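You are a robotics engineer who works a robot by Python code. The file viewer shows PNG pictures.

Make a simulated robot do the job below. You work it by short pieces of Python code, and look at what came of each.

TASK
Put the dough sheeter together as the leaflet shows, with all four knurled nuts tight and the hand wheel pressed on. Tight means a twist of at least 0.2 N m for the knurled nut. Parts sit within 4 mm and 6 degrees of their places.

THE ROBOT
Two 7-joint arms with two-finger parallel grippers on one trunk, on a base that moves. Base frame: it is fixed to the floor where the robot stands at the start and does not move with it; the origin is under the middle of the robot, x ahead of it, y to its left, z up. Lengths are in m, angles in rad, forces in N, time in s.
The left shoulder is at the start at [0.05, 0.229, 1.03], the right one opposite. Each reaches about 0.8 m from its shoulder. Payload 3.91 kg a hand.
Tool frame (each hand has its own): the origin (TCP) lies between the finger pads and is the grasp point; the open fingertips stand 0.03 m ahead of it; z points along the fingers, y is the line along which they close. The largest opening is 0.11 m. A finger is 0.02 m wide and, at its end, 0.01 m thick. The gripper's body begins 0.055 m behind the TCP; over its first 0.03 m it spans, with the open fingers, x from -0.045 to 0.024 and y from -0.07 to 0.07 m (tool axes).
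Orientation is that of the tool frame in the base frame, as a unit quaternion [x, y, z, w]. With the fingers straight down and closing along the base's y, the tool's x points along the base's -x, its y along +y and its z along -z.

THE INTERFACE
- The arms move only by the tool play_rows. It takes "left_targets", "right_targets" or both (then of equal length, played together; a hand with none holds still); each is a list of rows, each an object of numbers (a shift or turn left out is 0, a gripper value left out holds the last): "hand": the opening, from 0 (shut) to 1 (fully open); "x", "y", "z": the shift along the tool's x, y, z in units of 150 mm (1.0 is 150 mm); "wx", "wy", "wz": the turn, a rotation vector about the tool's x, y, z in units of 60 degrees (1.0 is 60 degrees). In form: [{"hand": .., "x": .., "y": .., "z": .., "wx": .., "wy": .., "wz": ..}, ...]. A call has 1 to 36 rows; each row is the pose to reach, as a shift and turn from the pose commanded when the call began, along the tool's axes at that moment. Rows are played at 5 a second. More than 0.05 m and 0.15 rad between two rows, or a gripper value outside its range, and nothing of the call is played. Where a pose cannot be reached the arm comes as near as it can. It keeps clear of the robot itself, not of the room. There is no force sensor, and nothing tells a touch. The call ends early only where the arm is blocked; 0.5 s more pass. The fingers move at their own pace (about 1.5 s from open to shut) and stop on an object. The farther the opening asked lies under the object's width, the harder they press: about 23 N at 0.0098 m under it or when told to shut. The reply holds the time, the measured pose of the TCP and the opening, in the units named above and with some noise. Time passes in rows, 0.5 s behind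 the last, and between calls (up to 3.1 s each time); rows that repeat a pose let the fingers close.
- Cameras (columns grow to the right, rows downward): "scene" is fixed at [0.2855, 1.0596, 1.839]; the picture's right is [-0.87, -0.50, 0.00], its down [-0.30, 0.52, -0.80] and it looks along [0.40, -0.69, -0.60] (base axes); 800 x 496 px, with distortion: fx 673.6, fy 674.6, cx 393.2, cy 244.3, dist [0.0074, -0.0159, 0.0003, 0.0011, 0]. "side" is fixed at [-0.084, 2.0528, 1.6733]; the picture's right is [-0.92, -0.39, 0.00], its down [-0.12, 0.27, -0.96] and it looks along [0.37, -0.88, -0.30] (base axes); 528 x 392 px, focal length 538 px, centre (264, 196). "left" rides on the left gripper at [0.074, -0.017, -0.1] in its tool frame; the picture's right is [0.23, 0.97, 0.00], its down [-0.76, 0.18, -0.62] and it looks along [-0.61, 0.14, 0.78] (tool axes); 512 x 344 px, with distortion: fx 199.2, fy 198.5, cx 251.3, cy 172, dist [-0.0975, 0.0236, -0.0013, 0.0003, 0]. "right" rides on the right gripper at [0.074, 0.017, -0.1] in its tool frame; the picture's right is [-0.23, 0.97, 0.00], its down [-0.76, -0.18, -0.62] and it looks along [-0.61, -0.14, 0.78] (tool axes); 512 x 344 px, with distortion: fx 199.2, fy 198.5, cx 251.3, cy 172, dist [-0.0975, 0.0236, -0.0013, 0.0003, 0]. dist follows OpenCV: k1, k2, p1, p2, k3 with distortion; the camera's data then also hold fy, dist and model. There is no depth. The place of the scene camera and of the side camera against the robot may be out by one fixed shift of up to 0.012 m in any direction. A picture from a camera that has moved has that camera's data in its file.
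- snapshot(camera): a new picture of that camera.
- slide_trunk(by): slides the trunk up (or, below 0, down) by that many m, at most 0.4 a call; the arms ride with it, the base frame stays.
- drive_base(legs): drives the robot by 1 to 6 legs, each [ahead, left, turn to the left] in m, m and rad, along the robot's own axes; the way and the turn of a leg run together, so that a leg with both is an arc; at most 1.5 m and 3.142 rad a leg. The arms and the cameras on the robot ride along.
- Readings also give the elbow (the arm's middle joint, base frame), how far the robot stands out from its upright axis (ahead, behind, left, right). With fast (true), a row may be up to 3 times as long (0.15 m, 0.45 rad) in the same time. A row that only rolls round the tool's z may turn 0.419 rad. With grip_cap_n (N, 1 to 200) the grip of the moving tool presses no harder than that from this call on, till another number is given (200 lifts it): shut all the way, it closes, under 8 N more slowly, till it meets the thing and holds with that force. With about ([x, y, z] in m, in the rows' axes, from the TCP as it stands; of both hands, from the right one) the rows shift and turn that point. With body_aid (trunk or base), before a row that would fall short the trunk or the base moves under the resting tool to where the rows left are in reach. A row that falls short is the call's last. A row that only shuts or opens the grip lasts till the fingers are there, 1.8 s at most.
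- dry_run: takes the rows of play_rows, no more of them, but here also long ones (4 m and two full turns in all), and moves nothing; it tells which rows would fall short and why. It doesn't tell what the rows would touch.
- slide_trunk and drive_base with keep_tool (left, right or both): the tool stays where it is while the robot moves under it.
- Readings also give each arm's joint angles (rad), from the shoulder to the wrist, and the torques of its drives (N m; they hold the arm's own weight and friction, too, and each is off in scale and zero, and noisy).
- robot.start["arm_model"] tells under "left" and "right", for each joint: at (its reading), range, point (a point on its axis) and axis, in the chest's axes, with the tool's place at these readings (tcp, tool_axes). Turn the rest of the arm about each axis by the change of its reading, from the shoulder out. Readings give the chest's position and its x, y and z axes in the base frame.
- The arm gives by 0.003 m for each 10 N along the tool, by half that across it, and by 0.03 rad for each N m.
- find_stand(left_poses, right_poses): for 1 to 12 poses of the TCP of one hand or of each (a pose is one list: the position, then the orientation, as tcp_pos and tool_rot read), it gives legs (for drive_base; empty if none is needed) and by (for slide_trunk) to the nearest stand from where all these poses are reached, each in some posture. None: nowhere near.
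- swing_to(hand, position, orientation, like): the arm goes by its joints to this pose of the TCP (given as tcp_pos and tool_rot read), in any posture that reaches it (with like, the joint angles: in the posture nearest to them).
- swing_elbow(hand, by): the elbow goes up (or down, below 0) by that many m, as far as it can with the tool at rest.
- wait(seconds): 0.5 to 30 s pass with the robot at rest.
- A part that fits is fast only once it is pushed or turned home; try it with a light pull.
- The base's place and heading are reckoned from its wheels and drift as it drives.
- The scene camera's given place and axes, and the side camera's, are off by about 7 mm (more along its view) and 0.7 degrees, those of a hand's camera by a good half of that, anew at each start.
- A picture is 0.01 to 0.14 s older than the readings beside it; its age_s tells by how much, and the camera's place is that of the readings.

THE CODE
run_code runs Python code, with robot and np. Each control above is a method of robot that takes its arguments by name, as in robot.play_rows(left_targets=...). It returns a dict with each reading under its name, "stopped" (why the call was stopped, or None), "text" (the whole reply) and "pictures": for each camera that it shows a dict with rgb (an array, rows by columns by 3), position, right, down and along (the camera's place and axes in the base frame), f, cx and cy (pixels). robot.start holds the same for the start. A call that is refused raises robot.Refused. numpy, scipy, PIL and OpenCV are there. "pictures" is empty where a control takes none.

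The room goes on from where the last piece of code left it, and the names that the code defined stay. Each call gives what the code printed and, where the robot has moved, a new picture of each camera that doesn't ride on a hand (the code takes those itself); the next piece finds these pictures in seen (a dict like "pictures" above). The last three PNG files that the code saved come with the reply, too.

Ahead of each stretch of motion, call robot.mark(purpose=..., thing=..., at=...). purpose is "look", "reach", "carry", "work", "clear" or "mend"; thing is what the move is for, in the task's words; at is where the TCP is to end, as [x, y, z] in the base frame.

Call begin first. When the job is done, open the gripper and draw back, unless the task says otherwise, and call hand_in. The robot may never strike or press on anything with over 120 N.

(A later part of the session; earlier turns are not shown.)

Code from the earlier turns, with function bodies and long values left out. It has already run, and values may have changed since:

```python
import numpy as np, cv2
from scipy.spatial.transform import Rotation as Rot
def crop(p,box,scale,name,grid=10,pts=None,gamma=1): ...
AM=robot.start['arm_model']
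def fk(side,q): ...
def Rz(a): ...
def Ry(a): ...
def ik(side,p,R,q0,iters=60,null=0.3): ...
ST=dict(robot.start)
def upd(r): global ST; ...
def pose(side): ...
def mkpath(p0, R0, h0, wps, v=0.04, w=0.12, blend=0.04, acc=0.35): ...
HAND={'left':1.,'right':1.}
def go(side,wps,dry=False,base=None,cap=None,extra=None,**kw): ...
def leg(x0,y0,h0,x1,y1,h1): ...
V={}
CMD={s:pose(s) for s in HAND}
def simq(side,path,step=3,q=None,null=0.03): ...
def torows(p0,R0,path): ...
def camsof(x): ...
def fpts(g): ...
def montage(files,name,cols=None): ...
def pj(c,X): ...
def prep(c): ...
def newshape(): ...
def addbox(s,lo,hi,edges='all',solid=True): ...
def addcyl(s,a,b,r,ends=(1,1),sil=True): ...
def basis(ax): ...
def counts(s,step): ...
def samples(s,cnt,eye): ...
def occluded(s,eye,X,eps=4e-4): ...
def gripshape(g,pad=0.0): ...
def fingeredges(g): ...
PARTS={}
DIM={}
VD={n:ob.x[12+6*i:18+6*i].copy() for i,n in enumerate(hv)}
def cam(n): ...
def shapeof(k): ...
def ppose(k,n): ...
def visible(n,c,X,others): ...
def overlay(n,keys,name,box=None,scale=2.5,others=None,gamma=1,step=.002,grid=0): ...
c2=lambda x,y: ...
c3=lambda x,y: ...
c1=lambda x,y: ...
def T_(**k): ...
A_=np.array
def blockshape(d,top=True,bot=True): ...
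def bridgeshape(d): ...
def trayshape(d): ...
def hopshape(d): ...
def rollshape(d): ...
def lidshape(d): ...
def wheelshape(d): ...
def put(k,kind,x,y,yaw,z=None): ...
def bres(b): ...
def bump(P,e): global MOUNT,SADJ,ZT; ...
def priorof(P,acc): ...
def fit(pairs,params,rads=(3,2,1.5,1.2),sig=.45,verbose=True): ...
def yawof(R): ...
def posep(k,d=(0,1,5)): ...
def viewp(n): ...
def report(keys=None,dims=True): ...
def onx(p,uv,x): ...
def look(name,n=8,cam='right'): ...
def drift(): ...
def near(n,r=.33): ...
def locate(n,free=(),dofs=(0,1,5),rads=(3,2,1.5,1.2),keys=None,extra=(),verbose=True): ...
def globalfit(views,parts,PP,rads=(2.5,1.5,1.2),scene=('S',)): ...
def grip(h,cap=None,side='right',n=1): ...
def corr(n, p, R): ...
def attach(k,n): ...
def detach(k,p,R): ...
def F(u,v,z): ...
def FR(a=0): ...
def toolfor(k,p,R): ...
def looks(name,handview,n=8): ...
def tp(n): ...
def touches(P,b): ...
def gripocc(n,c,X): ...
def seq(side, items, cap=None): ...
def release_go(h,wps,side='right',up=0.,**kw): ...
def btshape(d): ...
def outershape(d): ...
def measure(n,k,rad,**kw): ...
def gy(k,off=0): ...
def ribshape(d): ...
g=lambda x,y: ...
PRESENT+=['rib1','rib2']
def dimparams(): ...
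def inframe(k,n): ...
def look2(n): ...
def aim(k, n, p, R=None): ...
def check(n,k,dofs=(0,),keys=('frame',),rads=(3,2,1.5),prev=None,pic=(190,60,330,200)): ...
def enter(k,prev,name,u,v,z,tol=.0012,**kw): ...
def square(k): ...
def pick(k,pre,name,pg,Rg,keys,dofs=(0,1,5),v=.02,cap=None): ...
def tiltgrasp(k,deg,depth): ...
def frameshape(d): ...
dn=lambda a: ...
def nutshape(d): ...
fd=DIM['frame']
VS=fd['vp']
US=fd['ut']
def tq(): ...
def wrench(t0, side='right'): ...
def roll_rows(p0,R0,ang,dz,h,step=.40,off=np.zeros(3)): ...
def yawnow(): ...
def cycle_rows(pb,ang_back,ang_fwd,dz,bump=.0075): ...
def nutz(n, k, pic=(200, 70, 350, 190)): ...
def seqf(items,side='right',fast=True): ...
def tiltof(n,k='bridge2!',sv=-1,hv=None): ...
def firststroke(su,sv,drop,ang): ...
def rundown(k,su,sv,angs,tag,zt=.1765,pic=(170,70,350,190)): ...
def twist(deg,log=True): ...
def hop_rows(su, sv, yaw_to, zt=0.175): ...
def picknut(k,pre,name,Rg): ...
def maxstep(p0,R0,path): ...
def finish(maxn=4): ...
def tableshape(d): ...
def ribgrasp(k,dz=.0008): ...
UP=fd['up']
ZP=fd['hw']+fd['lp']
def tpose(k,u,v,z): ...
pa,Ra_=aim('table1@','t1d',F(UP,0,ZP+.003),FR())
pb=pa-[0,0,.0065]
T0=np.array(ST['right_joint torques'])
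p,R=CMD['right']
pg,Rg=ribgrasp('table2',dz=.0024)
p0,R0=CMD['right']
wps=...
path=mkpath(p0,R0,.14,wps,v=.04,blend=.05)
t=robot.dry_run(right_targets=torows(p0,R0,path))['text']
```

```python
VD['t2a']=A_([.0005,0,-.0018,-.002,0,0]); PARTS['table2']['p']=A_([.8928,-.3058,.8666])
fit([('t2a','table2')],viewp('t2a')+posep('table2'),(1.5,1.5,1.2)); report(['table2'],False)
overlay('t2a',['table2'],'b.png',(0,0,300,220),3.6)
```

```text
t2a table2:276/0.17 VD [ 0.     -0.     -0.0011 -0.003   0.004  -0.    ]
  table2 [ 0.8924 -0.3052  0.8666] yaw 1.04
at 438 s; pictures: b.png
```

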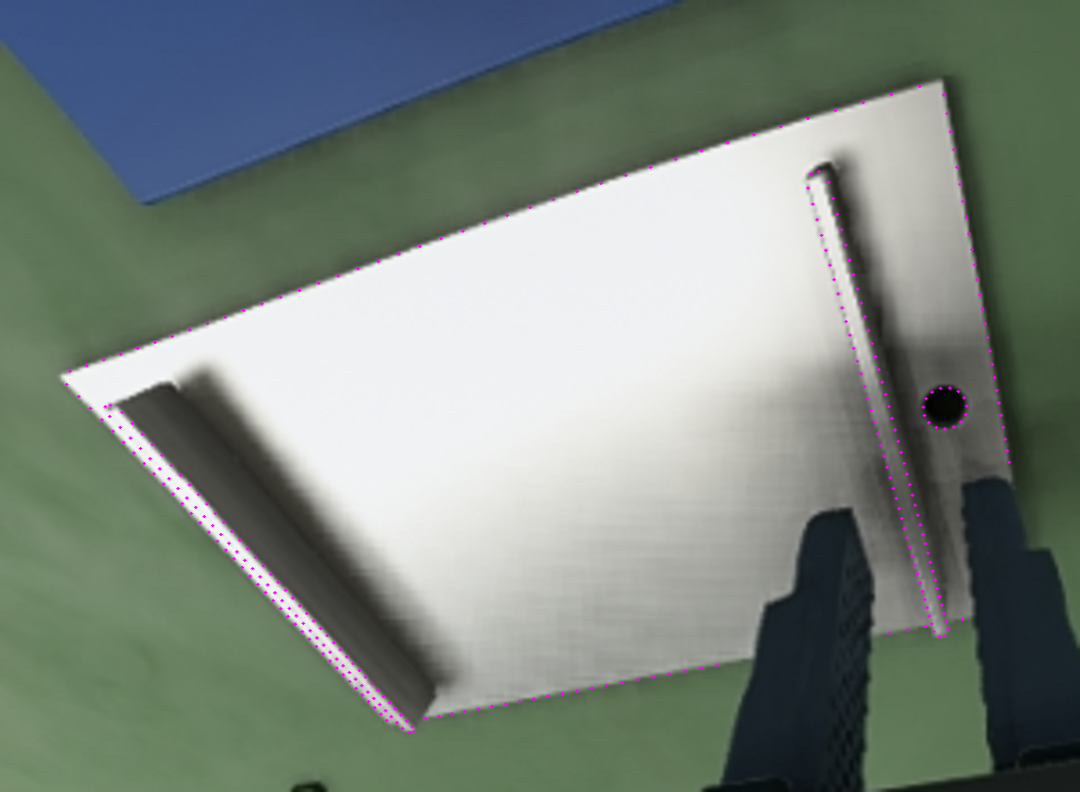

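```python
pg,Rg=ribgrasp('table2',dz=.0020)
p,R=corr('t2a',pg,Rg); go('right',[(p,R,.12)],v=.012,extra=[0.]); drift(); tq()
look2('t2b'); VD['t2b']=VD['t2a'].copy(); locate('t2b',free=['table2'],keys=['table2'],rads=(1.5,1.5,1.2)); attach('table2','t2b')
p0,R0=CMD['right']; ph,Rh=tpose('table2',-UP-.002,0,ZP+.007); ff=A_([-.0012,.0005,.0015])
wps=[(p0+[0,0,.05],R0,0),(A_([.80,-.10,1.07]),Rh,0),(A_([.715,.13,1.10]),Rh,0),(tpose('table2',-UP-.028,-.004,.175)[0],Rh,0),(tpose('table2',-UP-.024,0,ZP+.026)[0]+ff,Rh,0,.7),(tpose('table2',-UP-.012,0,ZP+.012)[0]+ff,Rh,0,.4),(ph+ff,Rh,0,.25)]
path=mkpath(p0,R0,0,wps,v=.035,blend=.05); t=robot.dry_run(right_targets=torows(p0,R0,path))['text']; print(t,len(path),maxstep(p0,R0,path))
for a in path[8:]:
    print(np.round(FR().T@(a[0]+a[1]@PARTS['table2@']['p']-F(0,0,0))*1000,1))
simq('right',path,4)
```

```text
reading-cmd mm [-0.9 -0.6  0.2] mrad [-0.9 -2.   3.8]
q7 -0.145 torques [2.45, -4.91, 4.0, -0.22, 0.01, -0.02, 0.2] gap 0.0039
t2b table2:280/0.13 VD [-0.      0.     -0.0001 -0.0034  0.0005  0.    ]
table2 in tool [ 0.0169 -0.0797  0.0361] [-3.1411 -0.0064 -0.0054]
every row is in reach 32 (np.float64(0.03721001386798753), np.float64(0.01300724125201947))
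[ 158.5 -460.6  120.9]
[ 148.1 -431.4  133.4]
[ 137.7 -402.2  145.9]
[ 126.5 -372.9  156.5]
[ 113.5 -343.2  164.3]
[  98.9 -313.1  169.3]
[  83.9 -283.   173.4]
[  68.9 -252.9  177.6]
[  53.9 -222.7  181.7]
[  38.9 -192.6  185.8]
[  22.9 -163.2  189. ]
[   4.1 -135.6  189.8]
[ -17.3 -109.8  188.1]
[-40.4 -85.1 185.1]
[-63.4 -60.4 182. ]
[-86.6 -35.6 178.8]
[-104.9  -15.4  170.8]
[-113.8   -4.2  156.1]
[-113.9   -1.   132.5]
[-110.3    0.2  112.9]
[-103.3    0.4  103.1]
[-96.5   0.4  98. ]
[-92.7   0.4  96.1]
[-91.4   0.4  95.5]
[ 0.877 -0.385  0.908] e 0.0000 [ 1.81  1.78 -1.87  1.22 -1.59  1.49 -0.13] elb [ 0.58 -0.33  1.12]
[ 0.86  -0.323  0.978] e 0.0000 [ 1.71  1.85 -1.57  1.52 -1.61  1.69  0.12] elb [ 0.56 -0.34  1.13]
[ 0.827 -0.201  1.028] e 0.0000 [ 1.61  1.82 -1.34  1.92 -1.49  1.82  0.61] elb [ 0.57 -0.34  1.14]
[ 0.792 -0.079  1.072] e 0.0000 [ 1.6   1.58 -1.15  2.14 -1.32  1.94  1.15] elb [ 0.64 -0.31  1.15]
[0.745 0.048 1.089] e 0.0000 [ 1.75  1.18 -1.22  2.24 -1.19  1.92  1.68] elb [ 0.73 -0.23  1.17]
[0.687 0.168 1.096] e 0.0000 [ 1.94  0.74 -1.42  2.18 -1.12  1.73  2.05] elb [ 0.78 -0.11  1.23]
[0.61  0.271 1.078] e 0.0000 [ 2.05  0.3  -1.55  2.04 -1.1   1.51  2.27] elb [0.76 0.01 1.28]
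[0.613 0.286 1.011] e 0.0000 [ 1.99  0.24 -1.72  2.06 -1.23  1.35  2.29] elb [0.77 0.04 1.26]
[0.625 0.285 1.003] e 0.0000 [ 1.98  0.26 -1.76  2.05 -1.24  1.33  2.26] elb [0.77 0.03 1.26]
at 440 s; pictures: scene, side
```

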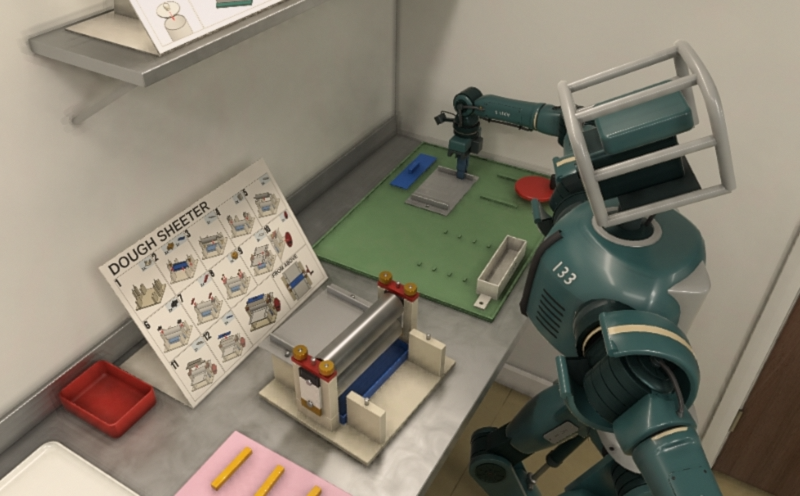

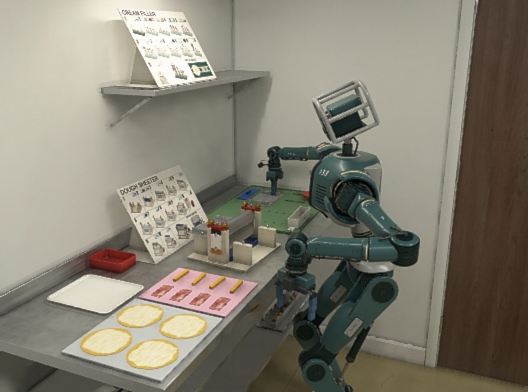

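```python
robot.mark(purpose='carry',thing='table',at=[float(x) for x in ph])
r=go('right',wps,v=.035,blend=.05); drift(); tq()
e,Rb=check('t2d','table2@',dofs=(0,1,2,3,4,5),rads=(2,1.5,1.5),pic=(0,0,400,240)); print(PARTS['table2@']['p'])
c=cam('t2d'); X=F(-UP,-fd['vw'],ZP); up_=pj(c,X[None])[0]; crop(c,(245,102,285,142),14,'a.png',grid=0,gamma=.6,pts=[up_])
```

```text
reading-cmd mm [-0.2 -2.2 -0.4] mrad [-1.1  3.5  1.7]
q7 2.278 torques [13.75, 1.69, 4.05, -3.37, -0.21, -0.08, 0.19] gap 0.0038
t2d frame:36/0.29 table2@:266/0.22 VD [ 0.0002  0.0004 -0.0015 -0.0002 -0.0023  0.0005]
table2@ in frame mm [-91.15   0.91  93.74] yaw,pitch,roll deg [ 0.19 -0.74 -1.17]
[ 0.0169 -0.0798  0.0363]
at 447 s; pictures: scene, side, b.png, a.png
```

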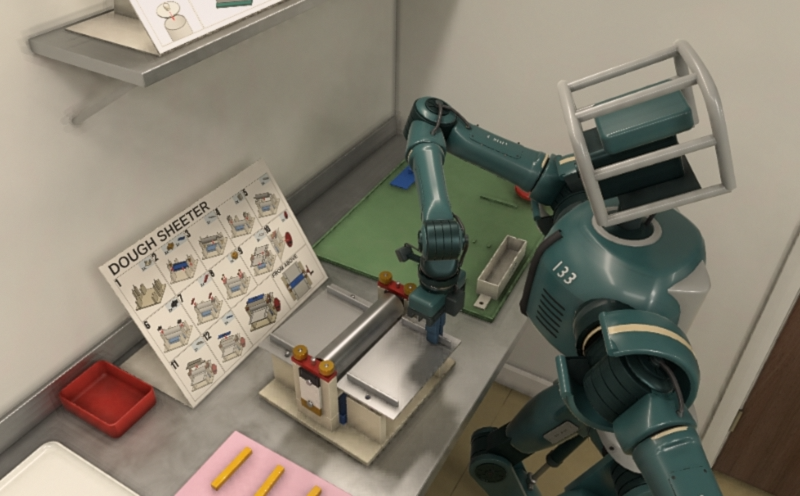

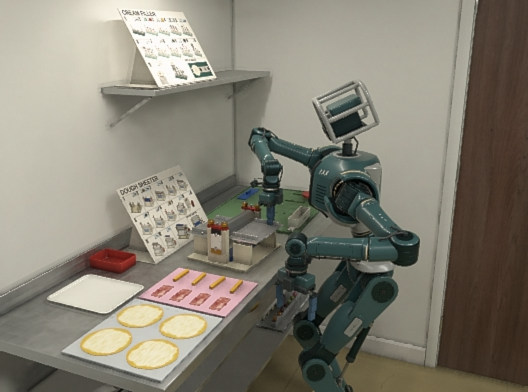

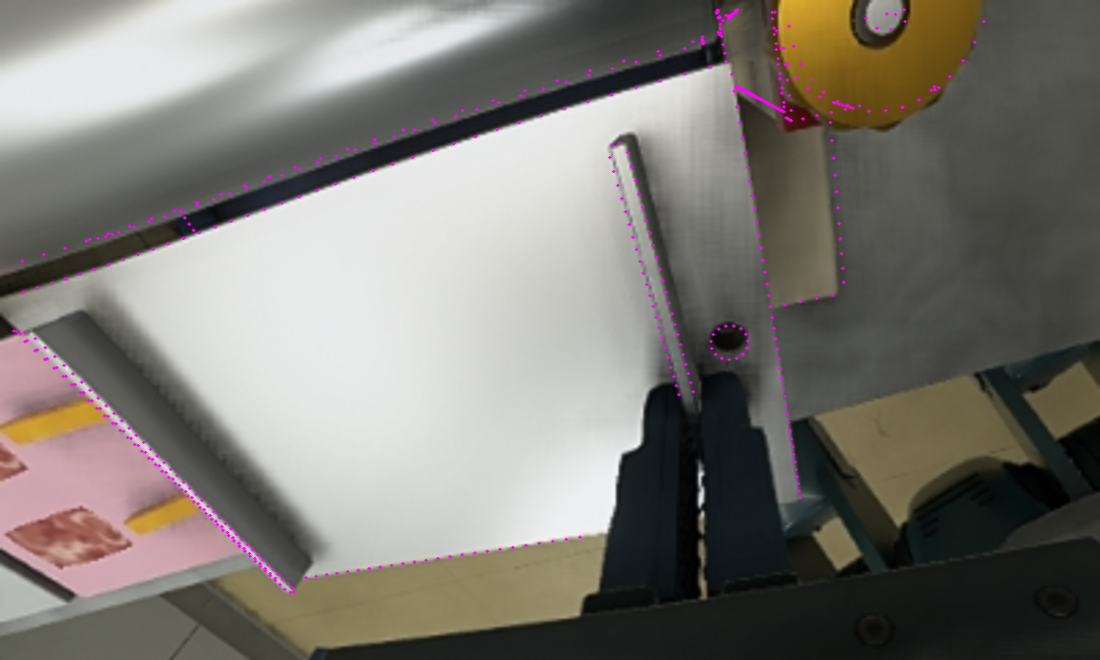

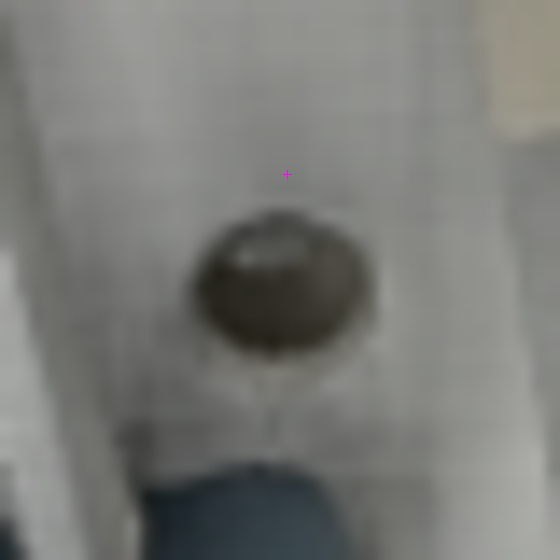

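```python
PARTS['table2@']['p']=A_([.0169,-.0797,.0363]); PARTS['table2@']['R']=PARTS['table1@']['R'].copy()
fit([('t2d','table2@')],posep('table2@',(0,1,2,3,4,5)),(1.5,1.5,1.2)); print(PARTS['table2@']['p'],Rot.from_matrix(PARTS['table2@']['R']).as_rotvec())
for k,su,sv in [('nutA!',1,-1),('nutB!',-1,-1),('nutC!',1,1),('nutD!',-1,1)]: PARTS[k]['p']=F(su*US,sv*VS,.1376)
looks('t2ds','t2d',24)
VD['t2d']=A_([.001,-.002,-.0005,-.001,.002,.001])
fit([('t2d','frame'),('t2d','nutB!'),('t2ds','table2@')],viewp('t2d'),(4,3,2,1.5,1.2)); inframe('table2@','t2d')
overlay('t2d',PRESENT,'b.png',(200,0,400,160),5.5); overlay('t2ds',['table2@','frame','table1!'],'c.png',(310,290,470,450),7,others=PRESENT,step=.004)
c=cam('t2d'); up_=pj(c,X[None])[0]; crop(c,(245,102,285,142),14,'a.png',grid=0,gamma=.6,pts=[up_])
```

```text
t2d table2@:260/0.21 VD [ 0.0002  0.0004 -0.0015 -0.0002 -0.0023  0.0005]
[ 0.0169 -0.0798  0.0364] [ 3.1221  0.0015 -0.0089]
t2d frame:56/0.16 nutB!:58/0.28 VD [ 0.0016 -0.0008 -0.001  -0.0014  0.0045 -0.0012]
t2ds table2@:183/0.29 VD None
table2@ in frame mm [-89.81  -0.26  93.96] yaw,pitch,roll deg [ 0.11 -0.27 -1.25]
at 447 s; pictures: b.png, c.png, a.png
```

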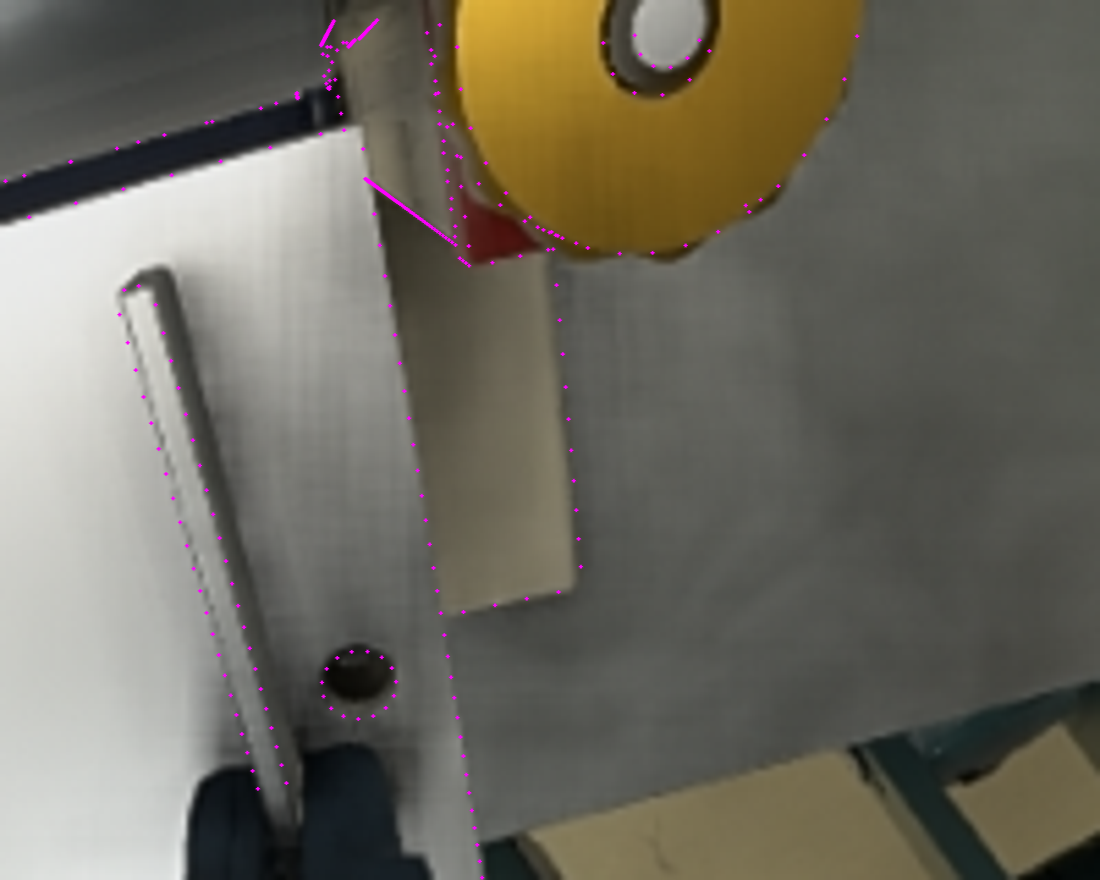

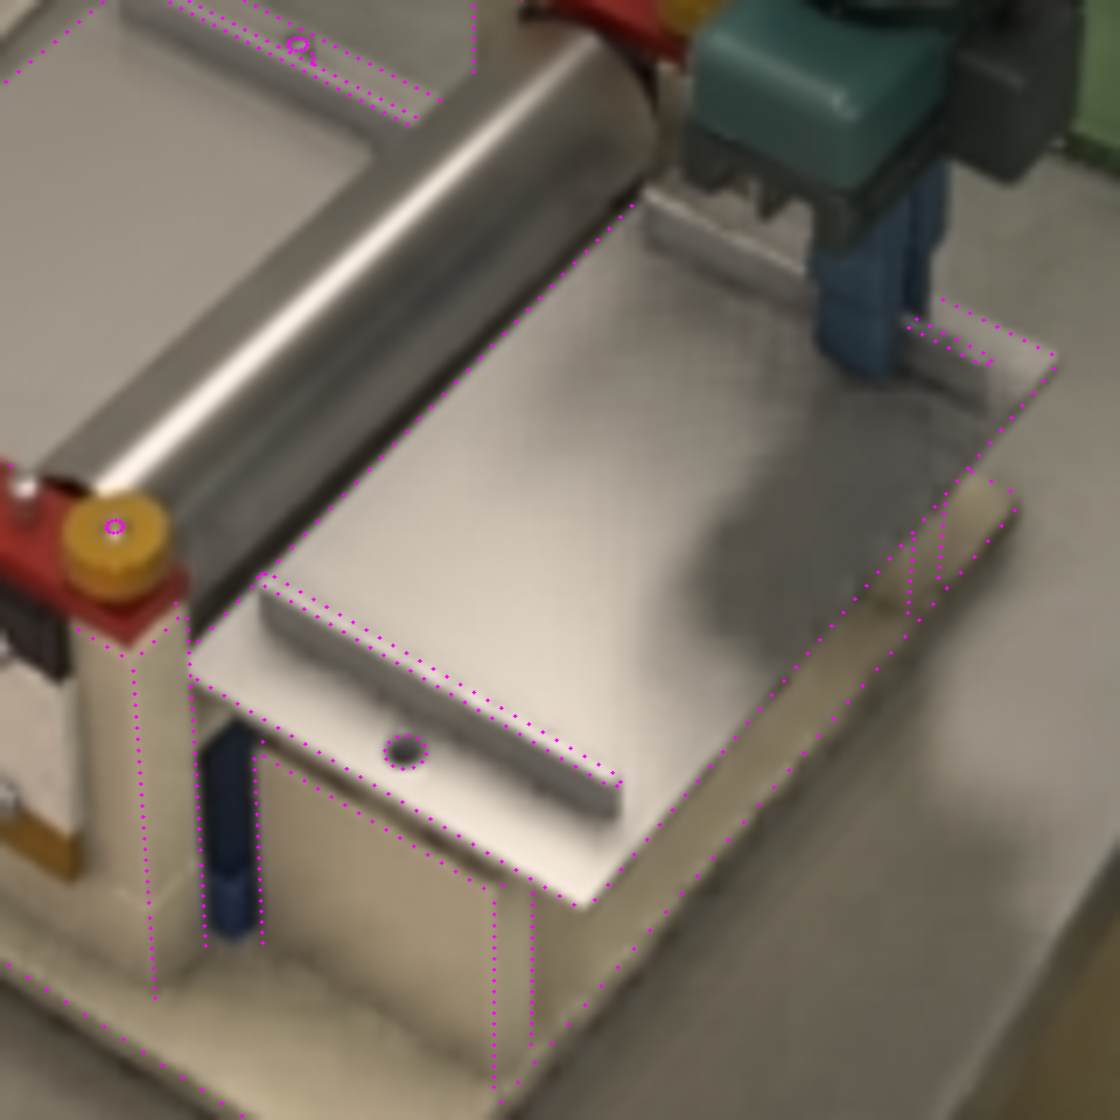

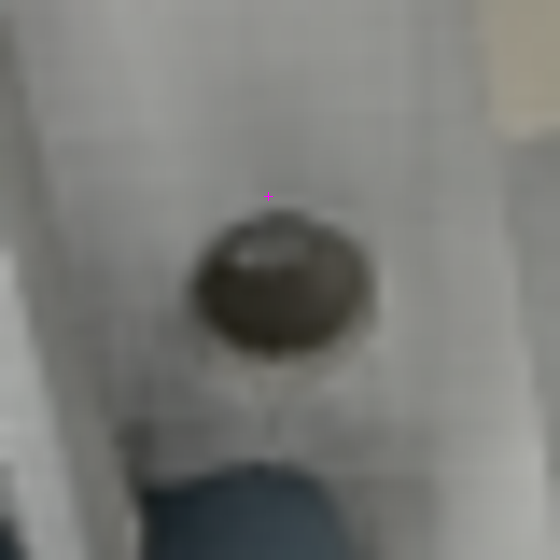

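```python
fit([('t2d','frame'),('t2d','nutB!'),('t2d','table2@'),('t2ds','table2@')],viewp('t2d')+posep('table2@',(0,1,2,3,4,5)),(1.5,1.2)); inframe('table2@','t2d')
pa,Ra_=aim('table2@','t2d',F(-UP,0,ZP+.0035),FR()); pb=pa-[0,0,.007]
go('right',[(pa,Ra_),(pb,Ra_)],v=.004,blend=.0005); drift(); tq()
def check2(n,prev,k,keys):
    look2(n); looks(n+'s',n,16); VD[n]=VD[prev].copy()
    fit([(n,q) for q in keys]+[(n,k),(n+'s',k)],viewp(n)+posep(k,(0,1,2,3,4,5)),(2.5,2,1.5,1.2)); print(PARTS[k]['p']); return inframe(k,n)
check2('t2e','t2d','table2@',('frame','nutB!'))
crop(V['t2e'],(245,102,285,142),14,'a.png',grid=0,gamma=.6); crop(cam('t2es'),(330,370,410,430),12,'c.png',grid=0)
```

```text
t2d frame:56/0.14 nutB!:58/0.30 table2@:281/0.22 VD [ 0.0016 -0.0007 -0.0008 -0.0009  0.0039 -0.0017]
t2ds table2@:177/0.21 VD None
table2@ in frame mm [-89.68  -0.08  94.08] yaw,pitch,roll deg [ 0.05  0.17 -1.27]
reading-cmd mm [-1.3  0.  -0.5] mrad [-3.1  1.8  0.6]
q7 2.290 torques [13.54, 0.67, 4.38, -2.21, -0.21, -0.17, 0.16] gap 0.0038
t2e frame:72/0.19 nutB!:55/0.37 table2@:282/0.23 VD [ 0.0014 -0.0009 -0.0011 -0.0003  0.0038 -0.0009]
t2es table2@:180/0.15 VD None
[ 0.017  -0.0799  0.0366]
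table2@ in frame mm [-88.32  -0.06  83.13] yaw,pitch,roll deg [-0.03  0.03  0.28]
at 449 s; pictures: scene, side, a.png, c.png
```

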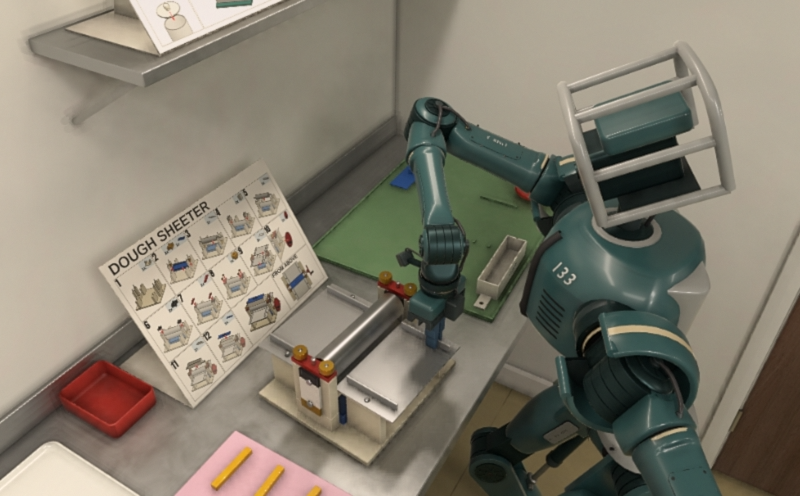

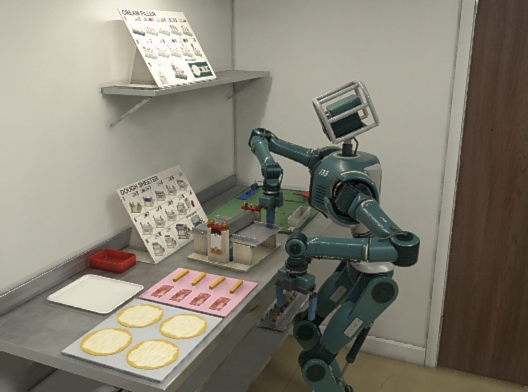

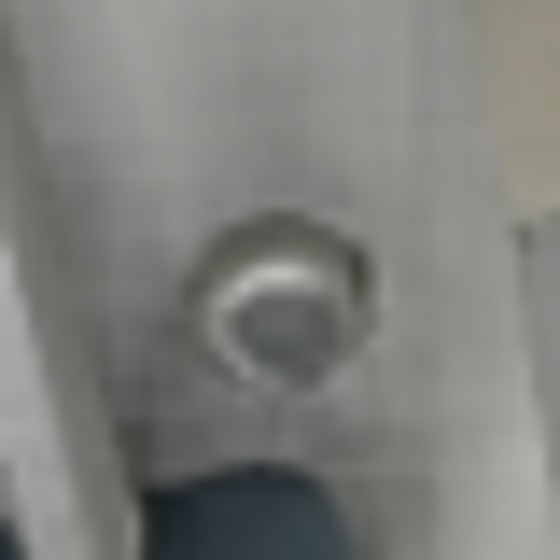

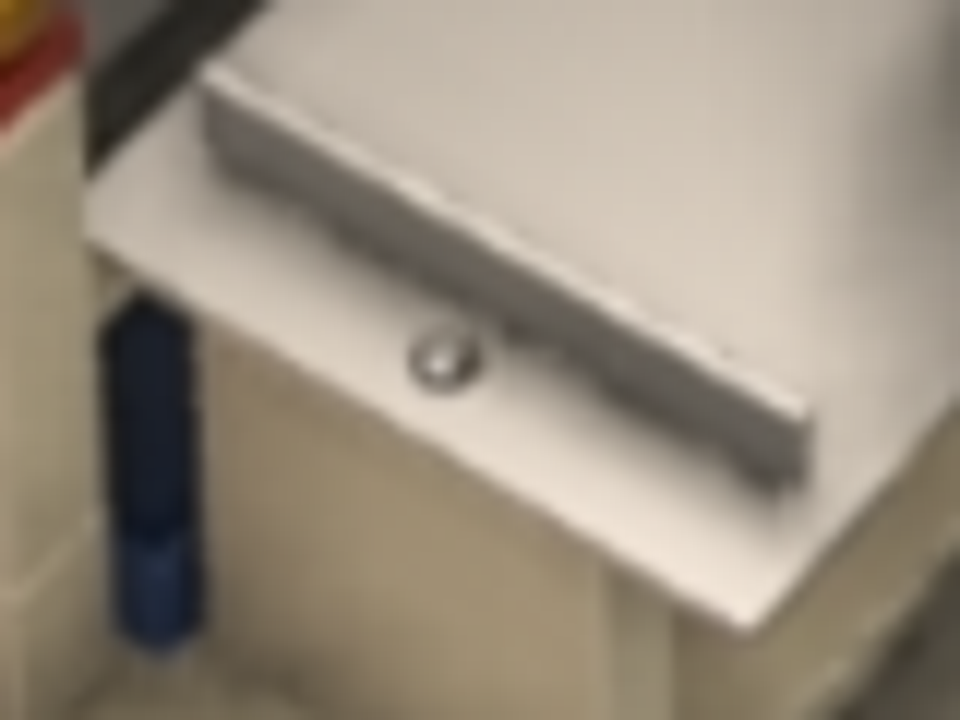

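```python
p,R=CMD['right']; go('right',[(p-[0,0,.0072],R)],v=.005); drift(); tq()
check2('t2f','t2e','table2@',('frame','nutB!'))
print({k:round(float(v)*1000,2) for k,v in DIM['wheel'].items()}); print(PARTS['wheel'])
res=[]
for n in V:
    p=V[n]
    if p.get('cam')!='right': continue
    c=cam(n); X=PARTS['wheel']['p']+[0,0,.028]; d=X-c['position']; u_=pj(c,X[None])[0]
    if d@c['along']>0 and 0<u_[0]<512 and 0<u_[1]<330 and not gripocc(n,c,X[None])[0]: res.append((round(float(np.linalg.norm(d)),2),n,np.round(u_),round(np.degrees(np.arcsin(-d[2]/np.linalg.norm(d))))))
res.sort(key=lambda a:a[0]); print(res[:20]); fs=[]
for i,a in enumerate(res[:9]):
    u_=a[2].astype(int); crop(V[a[1]],(u_[0]-60,u_[1]-50,u_[0]+60,u_[1]+50),4,'/tmp/c/m%d.bmp'%i,grid=0,gamma=.7); fs.append('/tmp/c/m%d.bmp'%i)
montage(fs,'a.png',3)
```

```text
reading-cmd mm [-0.1 -0.8  2.1] mrad [-5.2 -0.1  2.5]
q7 2.295 torques [10.65, -0.43, 2.39, -2.03, -0.19, -0.12, 0.33] gap 0.0038
t2f frame:79/0.18 nutB!:56/0.37 table2@:280/0.21 VD [ 0.0013 -0.0005  0.0013 -0.0008  0.0018 -0.0011]
t2fs table2@:178/0.16 VD None
[ 0.017  -0.0797  0.0367]
table2@ in frame mm [-88.38   0.1   78.2 ] yaw,pitch,roll deg [-0.06 -0.2  -0.21]
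{'z0': 21.0, 'z1': 27.83, 'r': 54.88, 'e': 39.95, 'z2': 68.81, 'rh': 8.43, 'rb': 14.0}
{'kind': 'wheel', 'p': array([ 0.672 , -0.4003,  0.8666]), 'R': array([[-0.9532,  0.3024,  0.    ],
       [-0.3024, -0.9532,  0.    ],
       [ 0.    ,  0.    ,  1.    ]])}
[(0.27, 'n3a', array([110., 222.]), 29), (0.5, 'w2', array([ 98., 212.]), 30)]
at 450 s; pictures: scene, side, a.png
```

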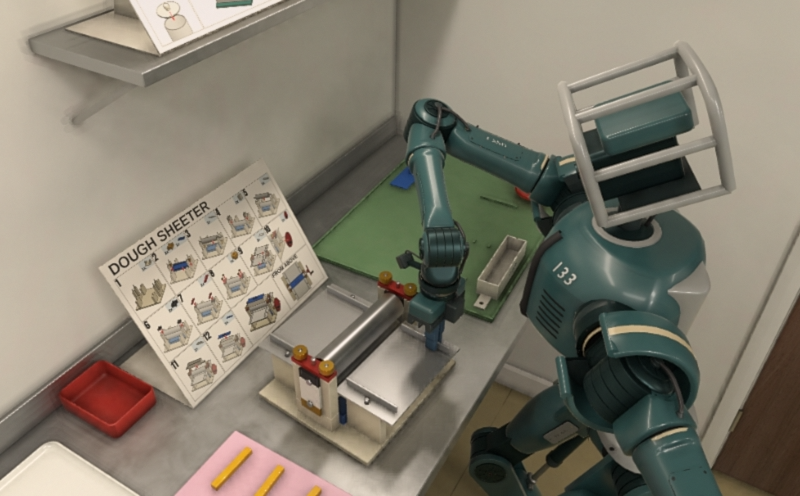

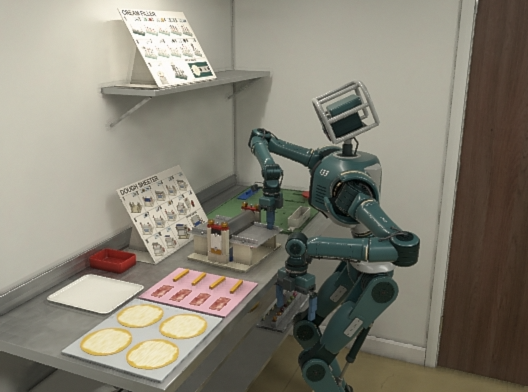

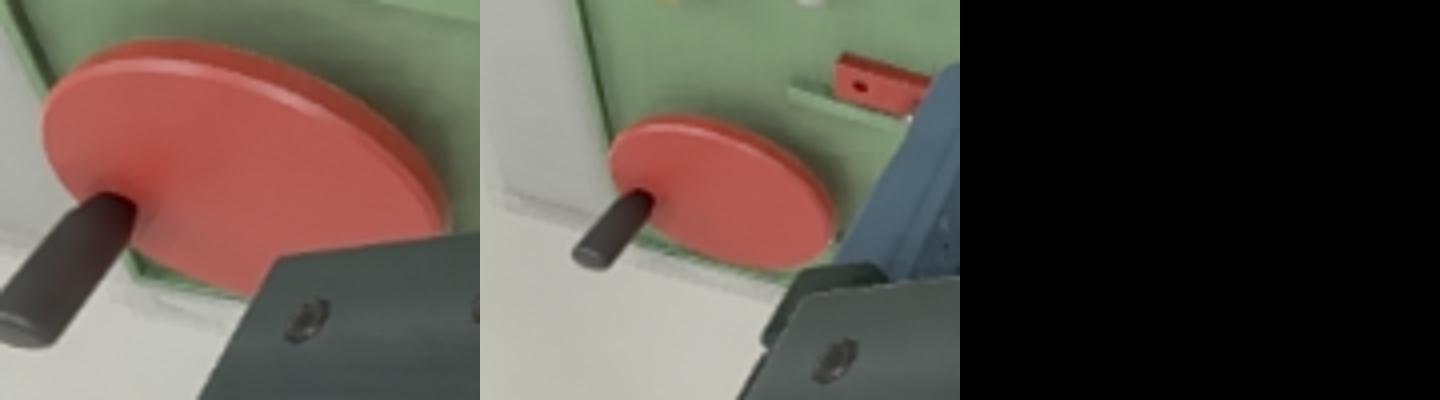

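```python
print(np.round(AM['right']['range'],2))
p,R,pts,axs=fk('right',np.array(ST['right_joint angles'])); print(np.round(pts,3),np.round(p,3))
# leaflet top view, rectified on the base plate's corners
n='w1'; crop(V[n],(255,168,325,220),16,'a.png',grid=0)
crop(V['g1f'],(384,158,434,208),20,'b.png',grid=0)
crop(V['n1l'],(330,160,440,260),10,'c.png',grid=0)
```

```text
[[-1.15  2.97]
 [-0.4   2.57]
 [-2.57  2.57]
 [ 0.03  2.51]
 [-2.86  2.86]
 [-2.01  2.01]
 [-3.    3.  ]]
[[ 0.05  -0.165  0.   ]
 [ 0.05  -0.229  0.   ]
 [ 0.135 -0.254  0.029]
 [ 0.338 -0.295  0.097]
 [ 0.34  -0.198  0.08 ]
 [ 0.306 -0.002  0.035]
 [ 0.306 -0.001 -0.02 ]] [ 0.308  0.001 -0.155]
at 450 s; pictures: a.png, b.png, c.png
```

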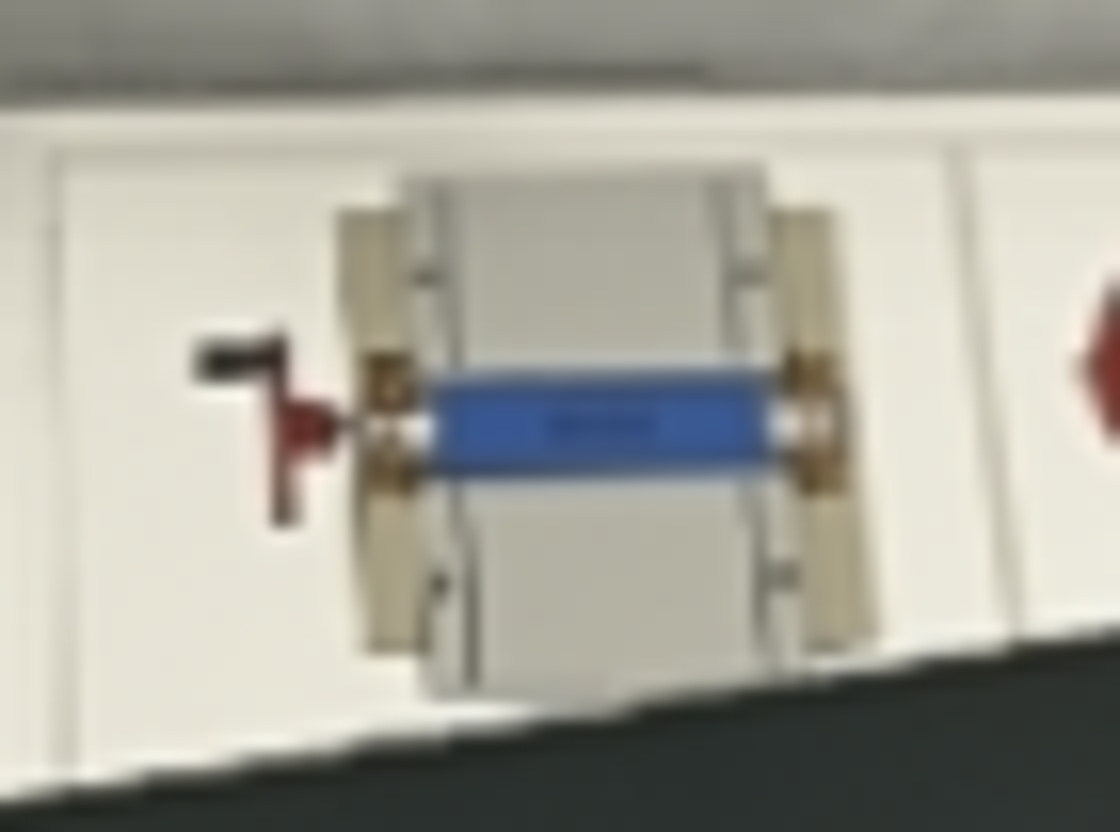

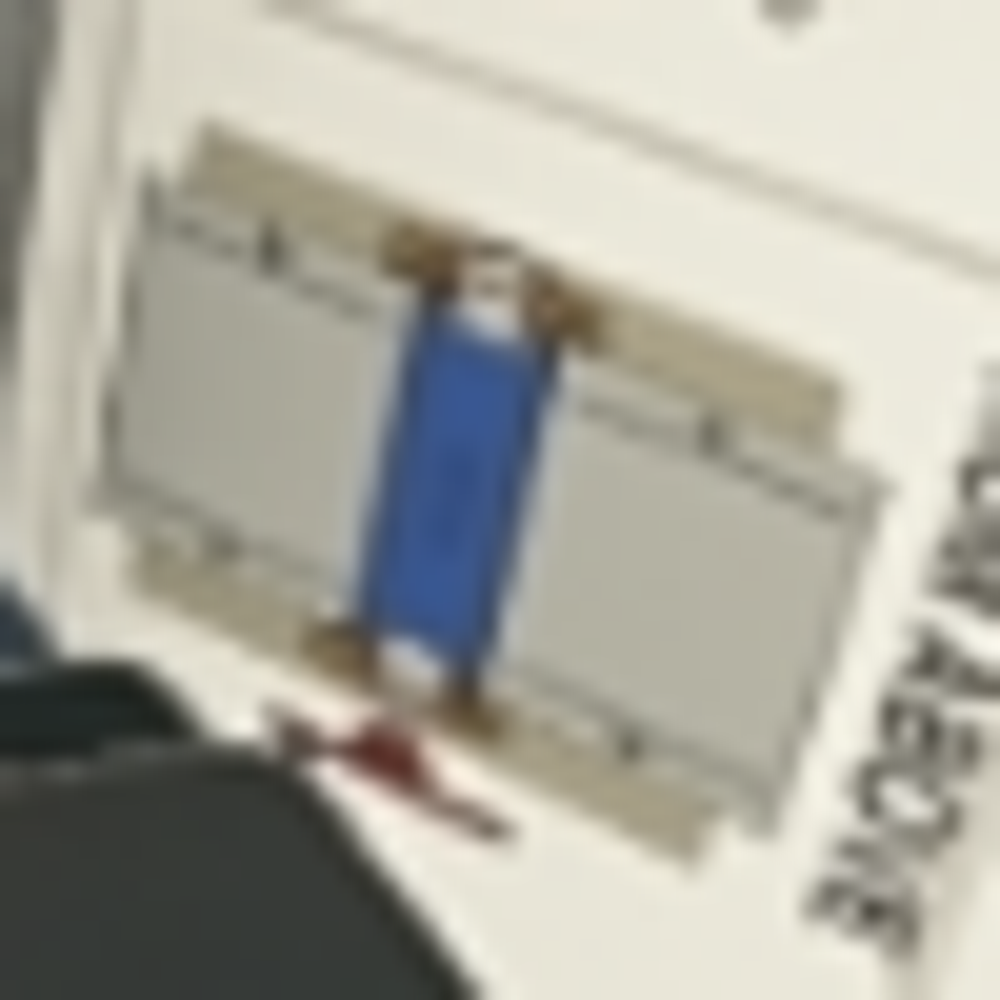

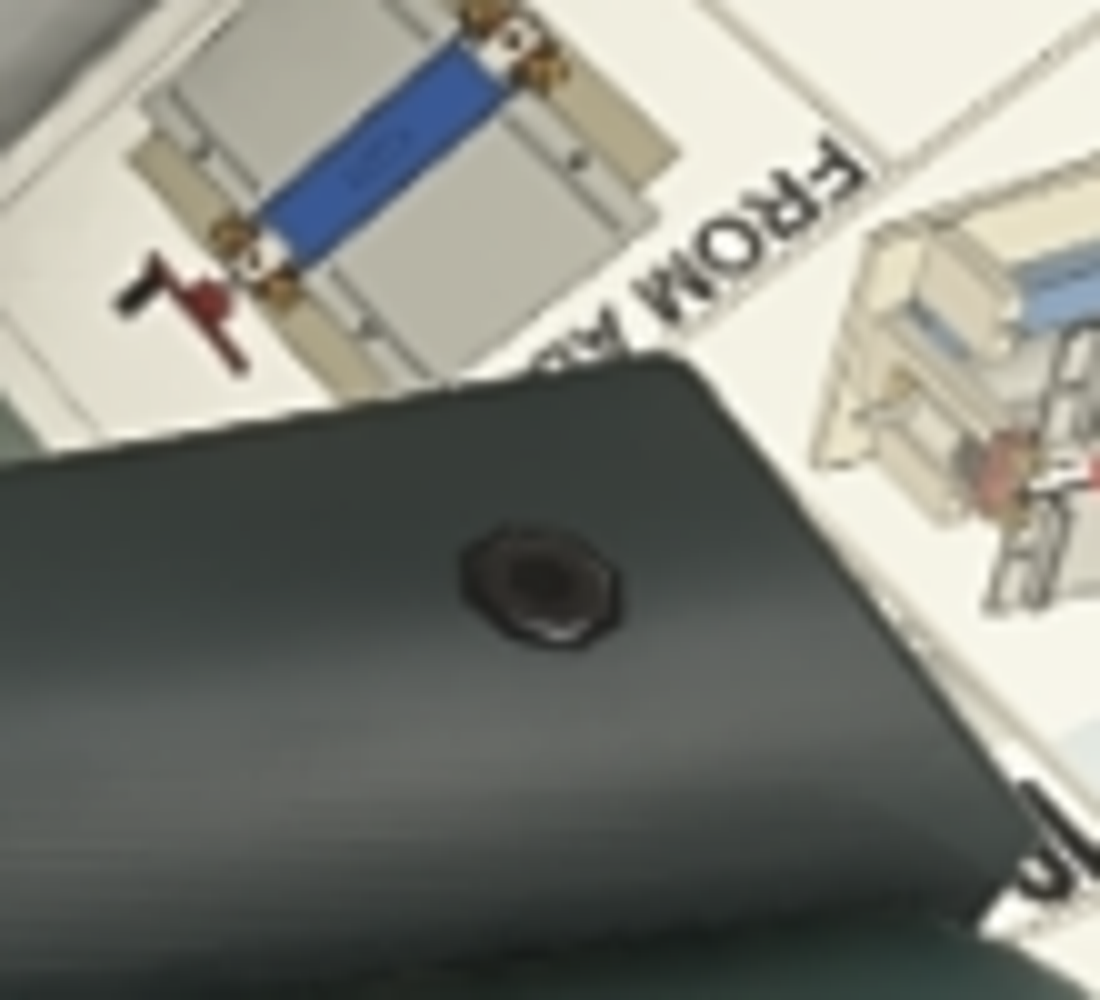

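```python
def wheelgrasp(P,tilt=45,hz=.0205):
    # tool pose on the handle; P = (p,R) of the wheel; the tool leans toward the wheel's -y
    p,R=P; a=np.radians(tilt); d=DIM['wheel']
    z=A_([0,np.sin(a),-np.cos(a)]); x=A_([0,-np.cos(a),-np.sin(a)]); y=np.cross(z,x); Rt=np.c_[x,y,z]
    pt=A_([d['e'],0,d['z1']+hz])-.015*z
    return p+R@pt,R@Rt
ZA=.0554
RW=FR()@np.c_[[-1,0,0],[0,0,-1],[0,-1,0]].astype(float)
Pw=(PARTS['wheel']['p'],PARTS['wheel']['R'])
poses={'wgrasp':wheelgrasp(Pw),'wpre':wheelgrasp((F(0,-.185,ZA),RW)),'whome':wheelgrasp((F(0,-.15,ZA),RW)),
 'hop':(A_([.6303,-.0678,.915]),dn(-88.6)),'hopup':(A_([.66,-.02,1.06]),dn(-90)),'hopset':(F(0,0,.19),dn(-96)),'lid':(A_([1.0,-.347,.905]),dn(-89)),'lidset':(F(0,0,.215),dn(-96)),
 'lidT':(A_([.985,-.347,.90]),Ry(-np.radians(35))@dn(-179))}
for k,(p,R) in poses.items(): print(k,np.round(p,3),np.round(R[:,2],2),np.round(R[:,0],2))
def teststand(bx,by,h,cz=1.14,keys=None):
    c=A_([bx,by,cz]); Rch=Rz(h); print('stand',bx,by,h,cz)
    for k,(p,R) in poses.items():
        if keys and k not in keys: continue
        q,e,pts=ik('right',Rch.T@(p-c),Rch.T@R,[1.8,1.2,-1.6,2.,-1.4,1.6,0.],iters=80,null=.1)
        print('  %-7s e %.4f'%(k,e),np.round(q,2),'elb',np.round(Rch@pts[3]+c,2))
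teststand(.24,.10,.44); teststand(.22,.13,.44)
```

```text
wgrasp [ 0.631 -0.402  0.926] [ 0.21 -0.67 -0.71] [-0.21  0.67 -0.71]
wpre [0.675 0.114 0.938] [ 0.08  0.7  -0.71] [0.08 0.7  0.71]
whome [0.679 0.149 0.938] [ 0.08  0.7  -0.71] [0.08 0.7  0.71]
hop [ 0.63  -0.068  0.915] [ 0.  0. -1.] [-0.02  1.    0.  ]
hopup [ 0.66 -0.02  1.06] [ 0.  0. -1.] [-0.  1.  0.]
hopset [0.741 0.352 1.062] [ 0.  0. -1.] [0.1  0.99 0.  ]
lid [ 1.    -0.347  0.905] [ 0.  0. -1.] [-0.02  1.    0.  ]
lidset [0.741 0.352 1.087] [ 0.  0. -1.] [0.1  0.99 0.  ]
lidT [ 0.985 -0.347  0.9  ] [ 0.57  0.   -0.82] [0.82 0.02 0.57]
stand 0.24 0.1 0.44 1.14
  wgrasp  e 0.0000 [ 0.78  2.21 -1.5   2.28 -2.42  1.22 -0.89] elb [ 0.39 -0.37  1.26]
  wpre    e 0.0000 [ 1.2   1.3  -1.42  2.27 -1.73  0.69 -0.08] elb [ 0.59 -0.31  1.11]
  whome   e 0.0000 [ 1.22  1.17 -1.43  2.22 -1.81  0.72  0.04] elb [ 0.62 -0.28  1.09]
  hop     e 0.0000 [ 1.31  1.54 -1.46  2.43 -1.69  1.48 -0.26] elb [ 0.54 -0.35  1.13]
  hopup   e 0.0000 [ 1.98  1.28 -1.61  2.23 -1.26  1.78 -0.15] elb [ 0.6  -0.31  1.18]
  hopset  e 0.0000 [ 1.85 -0.05 -1.72  0.81 -1.25  1.65 -0.18] elb [0.64 0.07 1.22]
  lid     e 0.0876 [ 1.44  0.85 -2.04  0.03 -0.93  1.44 -2.  ] elb [ 0.67 -0.19  1.1 ]
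  lidset  e 0.0000 [ 1.89 -0.07 -1.73  0.75 -1.22  1.69 -0.21] elb [0.63 0.08 1.23]
  lidT    e 0.0000 [ 1.25  1.36 -1.47  0.92 -1.48  0.75 -0.04] elb [ 0.58 -0.32  1.12]
stand 0.22 0.13 0.44 1.14
  wgrasp  e 0.0000 [ 0.82  2.18 -1.51  2.15 -2.39  1.16 -0.99] elb [ 0.37 -0.35  1.25]
  wpre    e 0.0000 [ 1.2   1.39 -1.42  2.22 -1.54  0.67 -0.3 ] elb [ 0.56 -0.3   1.12]
  whome   e 0.0000 [ 1.22  1.26 -1.42  2.18 -1.65  0.7  -0.16] elb [ 0.58 -0.27  1.1 ]
  hop     e 0.0000 [ 1.27  1.63 -1.42  2.36 -1.67  1.45 -0.42] elb [ 0.5  -0.34  1.14]
  hopup   e 0.0000 [ 1.94  1.36 -1.57  2.18 -1.3   1.82 -0.28] elb [ 0.56 -0.29  1.17]
  hopset  e 0.0000 [ 1.86  0.06 -1.74  0.89 -1.25  1.64 -0.2 ] elb [0.63 0.07 1.23]
  lid     e 0.1355 [ 1.41  0.87 -2.11  0.03 -0.78  1.41 -2.06] elb [ 0.65 -0.17  1.1 ]
  lidset  e 0.0000 [ 1.91  0.04 -1.75  0.84 -1.21  1.67 -0.23] elb [0.63 0.08 1.24]
  lidT    e 0.0000 [ 1.28  1.23 -1.46  0.58 -1.31  0.8  -0.32] elb [ 0.59 -0.26  1.11]
at 450 s; pictures: none, as the robot has not moved
```

```python
p0,R0=CMD['right']
robot.mark(purpose='clear',thing='table',at=[float(x) for x in p0+[0,-.03,.085]])
release_go(.14,[(p0+[0,0,.05],R0,.16),(p0+[.005,-.04,.085],dn(-178),.22)],v=.03); detach('table2',F(-UP,0,.0775),FR())
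look2('t2g'); fit([('t2g',k) for k in ['frame','nutB!','table2!']],viewp('t2g'),(3,2,1.5))
print(ST['robot x, y, heading'],ST['chest position'])
x0,y0,h0=.3461,.151,.44; L=leg(x0,y0,h0,.24,.10,h0); print(L)
robot.mark(purpose='reach',thing='hand wheel',at=[float(x) for x in poses['wgrasp'][0]])
r=upd(robot.drive_base(legs=[L])); print(r['text']); CMD={s:pose(s) for s in HAND}
```

```text
t2g frame:88/0.65 nutB!:72/0.19 table2!:282/0.18 VD [ 0.0005 -0.0008 -0.0005  0.0014  0.0013 -0.0047]
[0.3461, 0.1491, 0.44] [0.3474, 0.1522, 1.14]
[-0.11771706418600413, -0.0009501575807155608, 0.0]
t: 453.3
left_tcp_pos: [0.2728, 0.6333, 0.8908]
left_tool_rot: [-0.581, 0.814, 0.0, 0.003]
left_finger_gap: 0.1098
left_joint angles: [2.042, 1.963, -2.126, 2.157, -1.782, 1.569, -2.098]
left_joint torques: [2.26, -6.12, 6.33, 1.57, -0.19, -0.12, 0.0]
left_elbow: [-0.0153, 0.5598, 1.0837]
right_tcp_pos: [0.5206, 0.1899, 1.0697]
right_tool_rot: [1.0, 0.018, 0.001, -0.001]
right_finger_gap: 0.0238
right_joint angles: [2.021, 0.422, -1.571, 2.122, -1.124, 1.515, 2.091]
right_joint torques: [11.85, 0.39, 2.96, -3.83, -0.18, 0.01, 0.27]
right_elbow: [0.6653, -0.073, 1.2683]
trunk travel left (down, up): [-0.36, 0.143]
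robot x, y, heading: [0.2404, 0.1018, 0.44]
stands out: [0.379, 0.295, 0.583, 0.391]
chest position: [0.2364, 0.0981, 1.1411]
chest axes: [[0.9055, 0.4244, 0.0031], [-0.4244, 0.9055, 0.0003], [-0.0027, -0.0016, 1.0]]
at 453 s; pictures: scene, side
```

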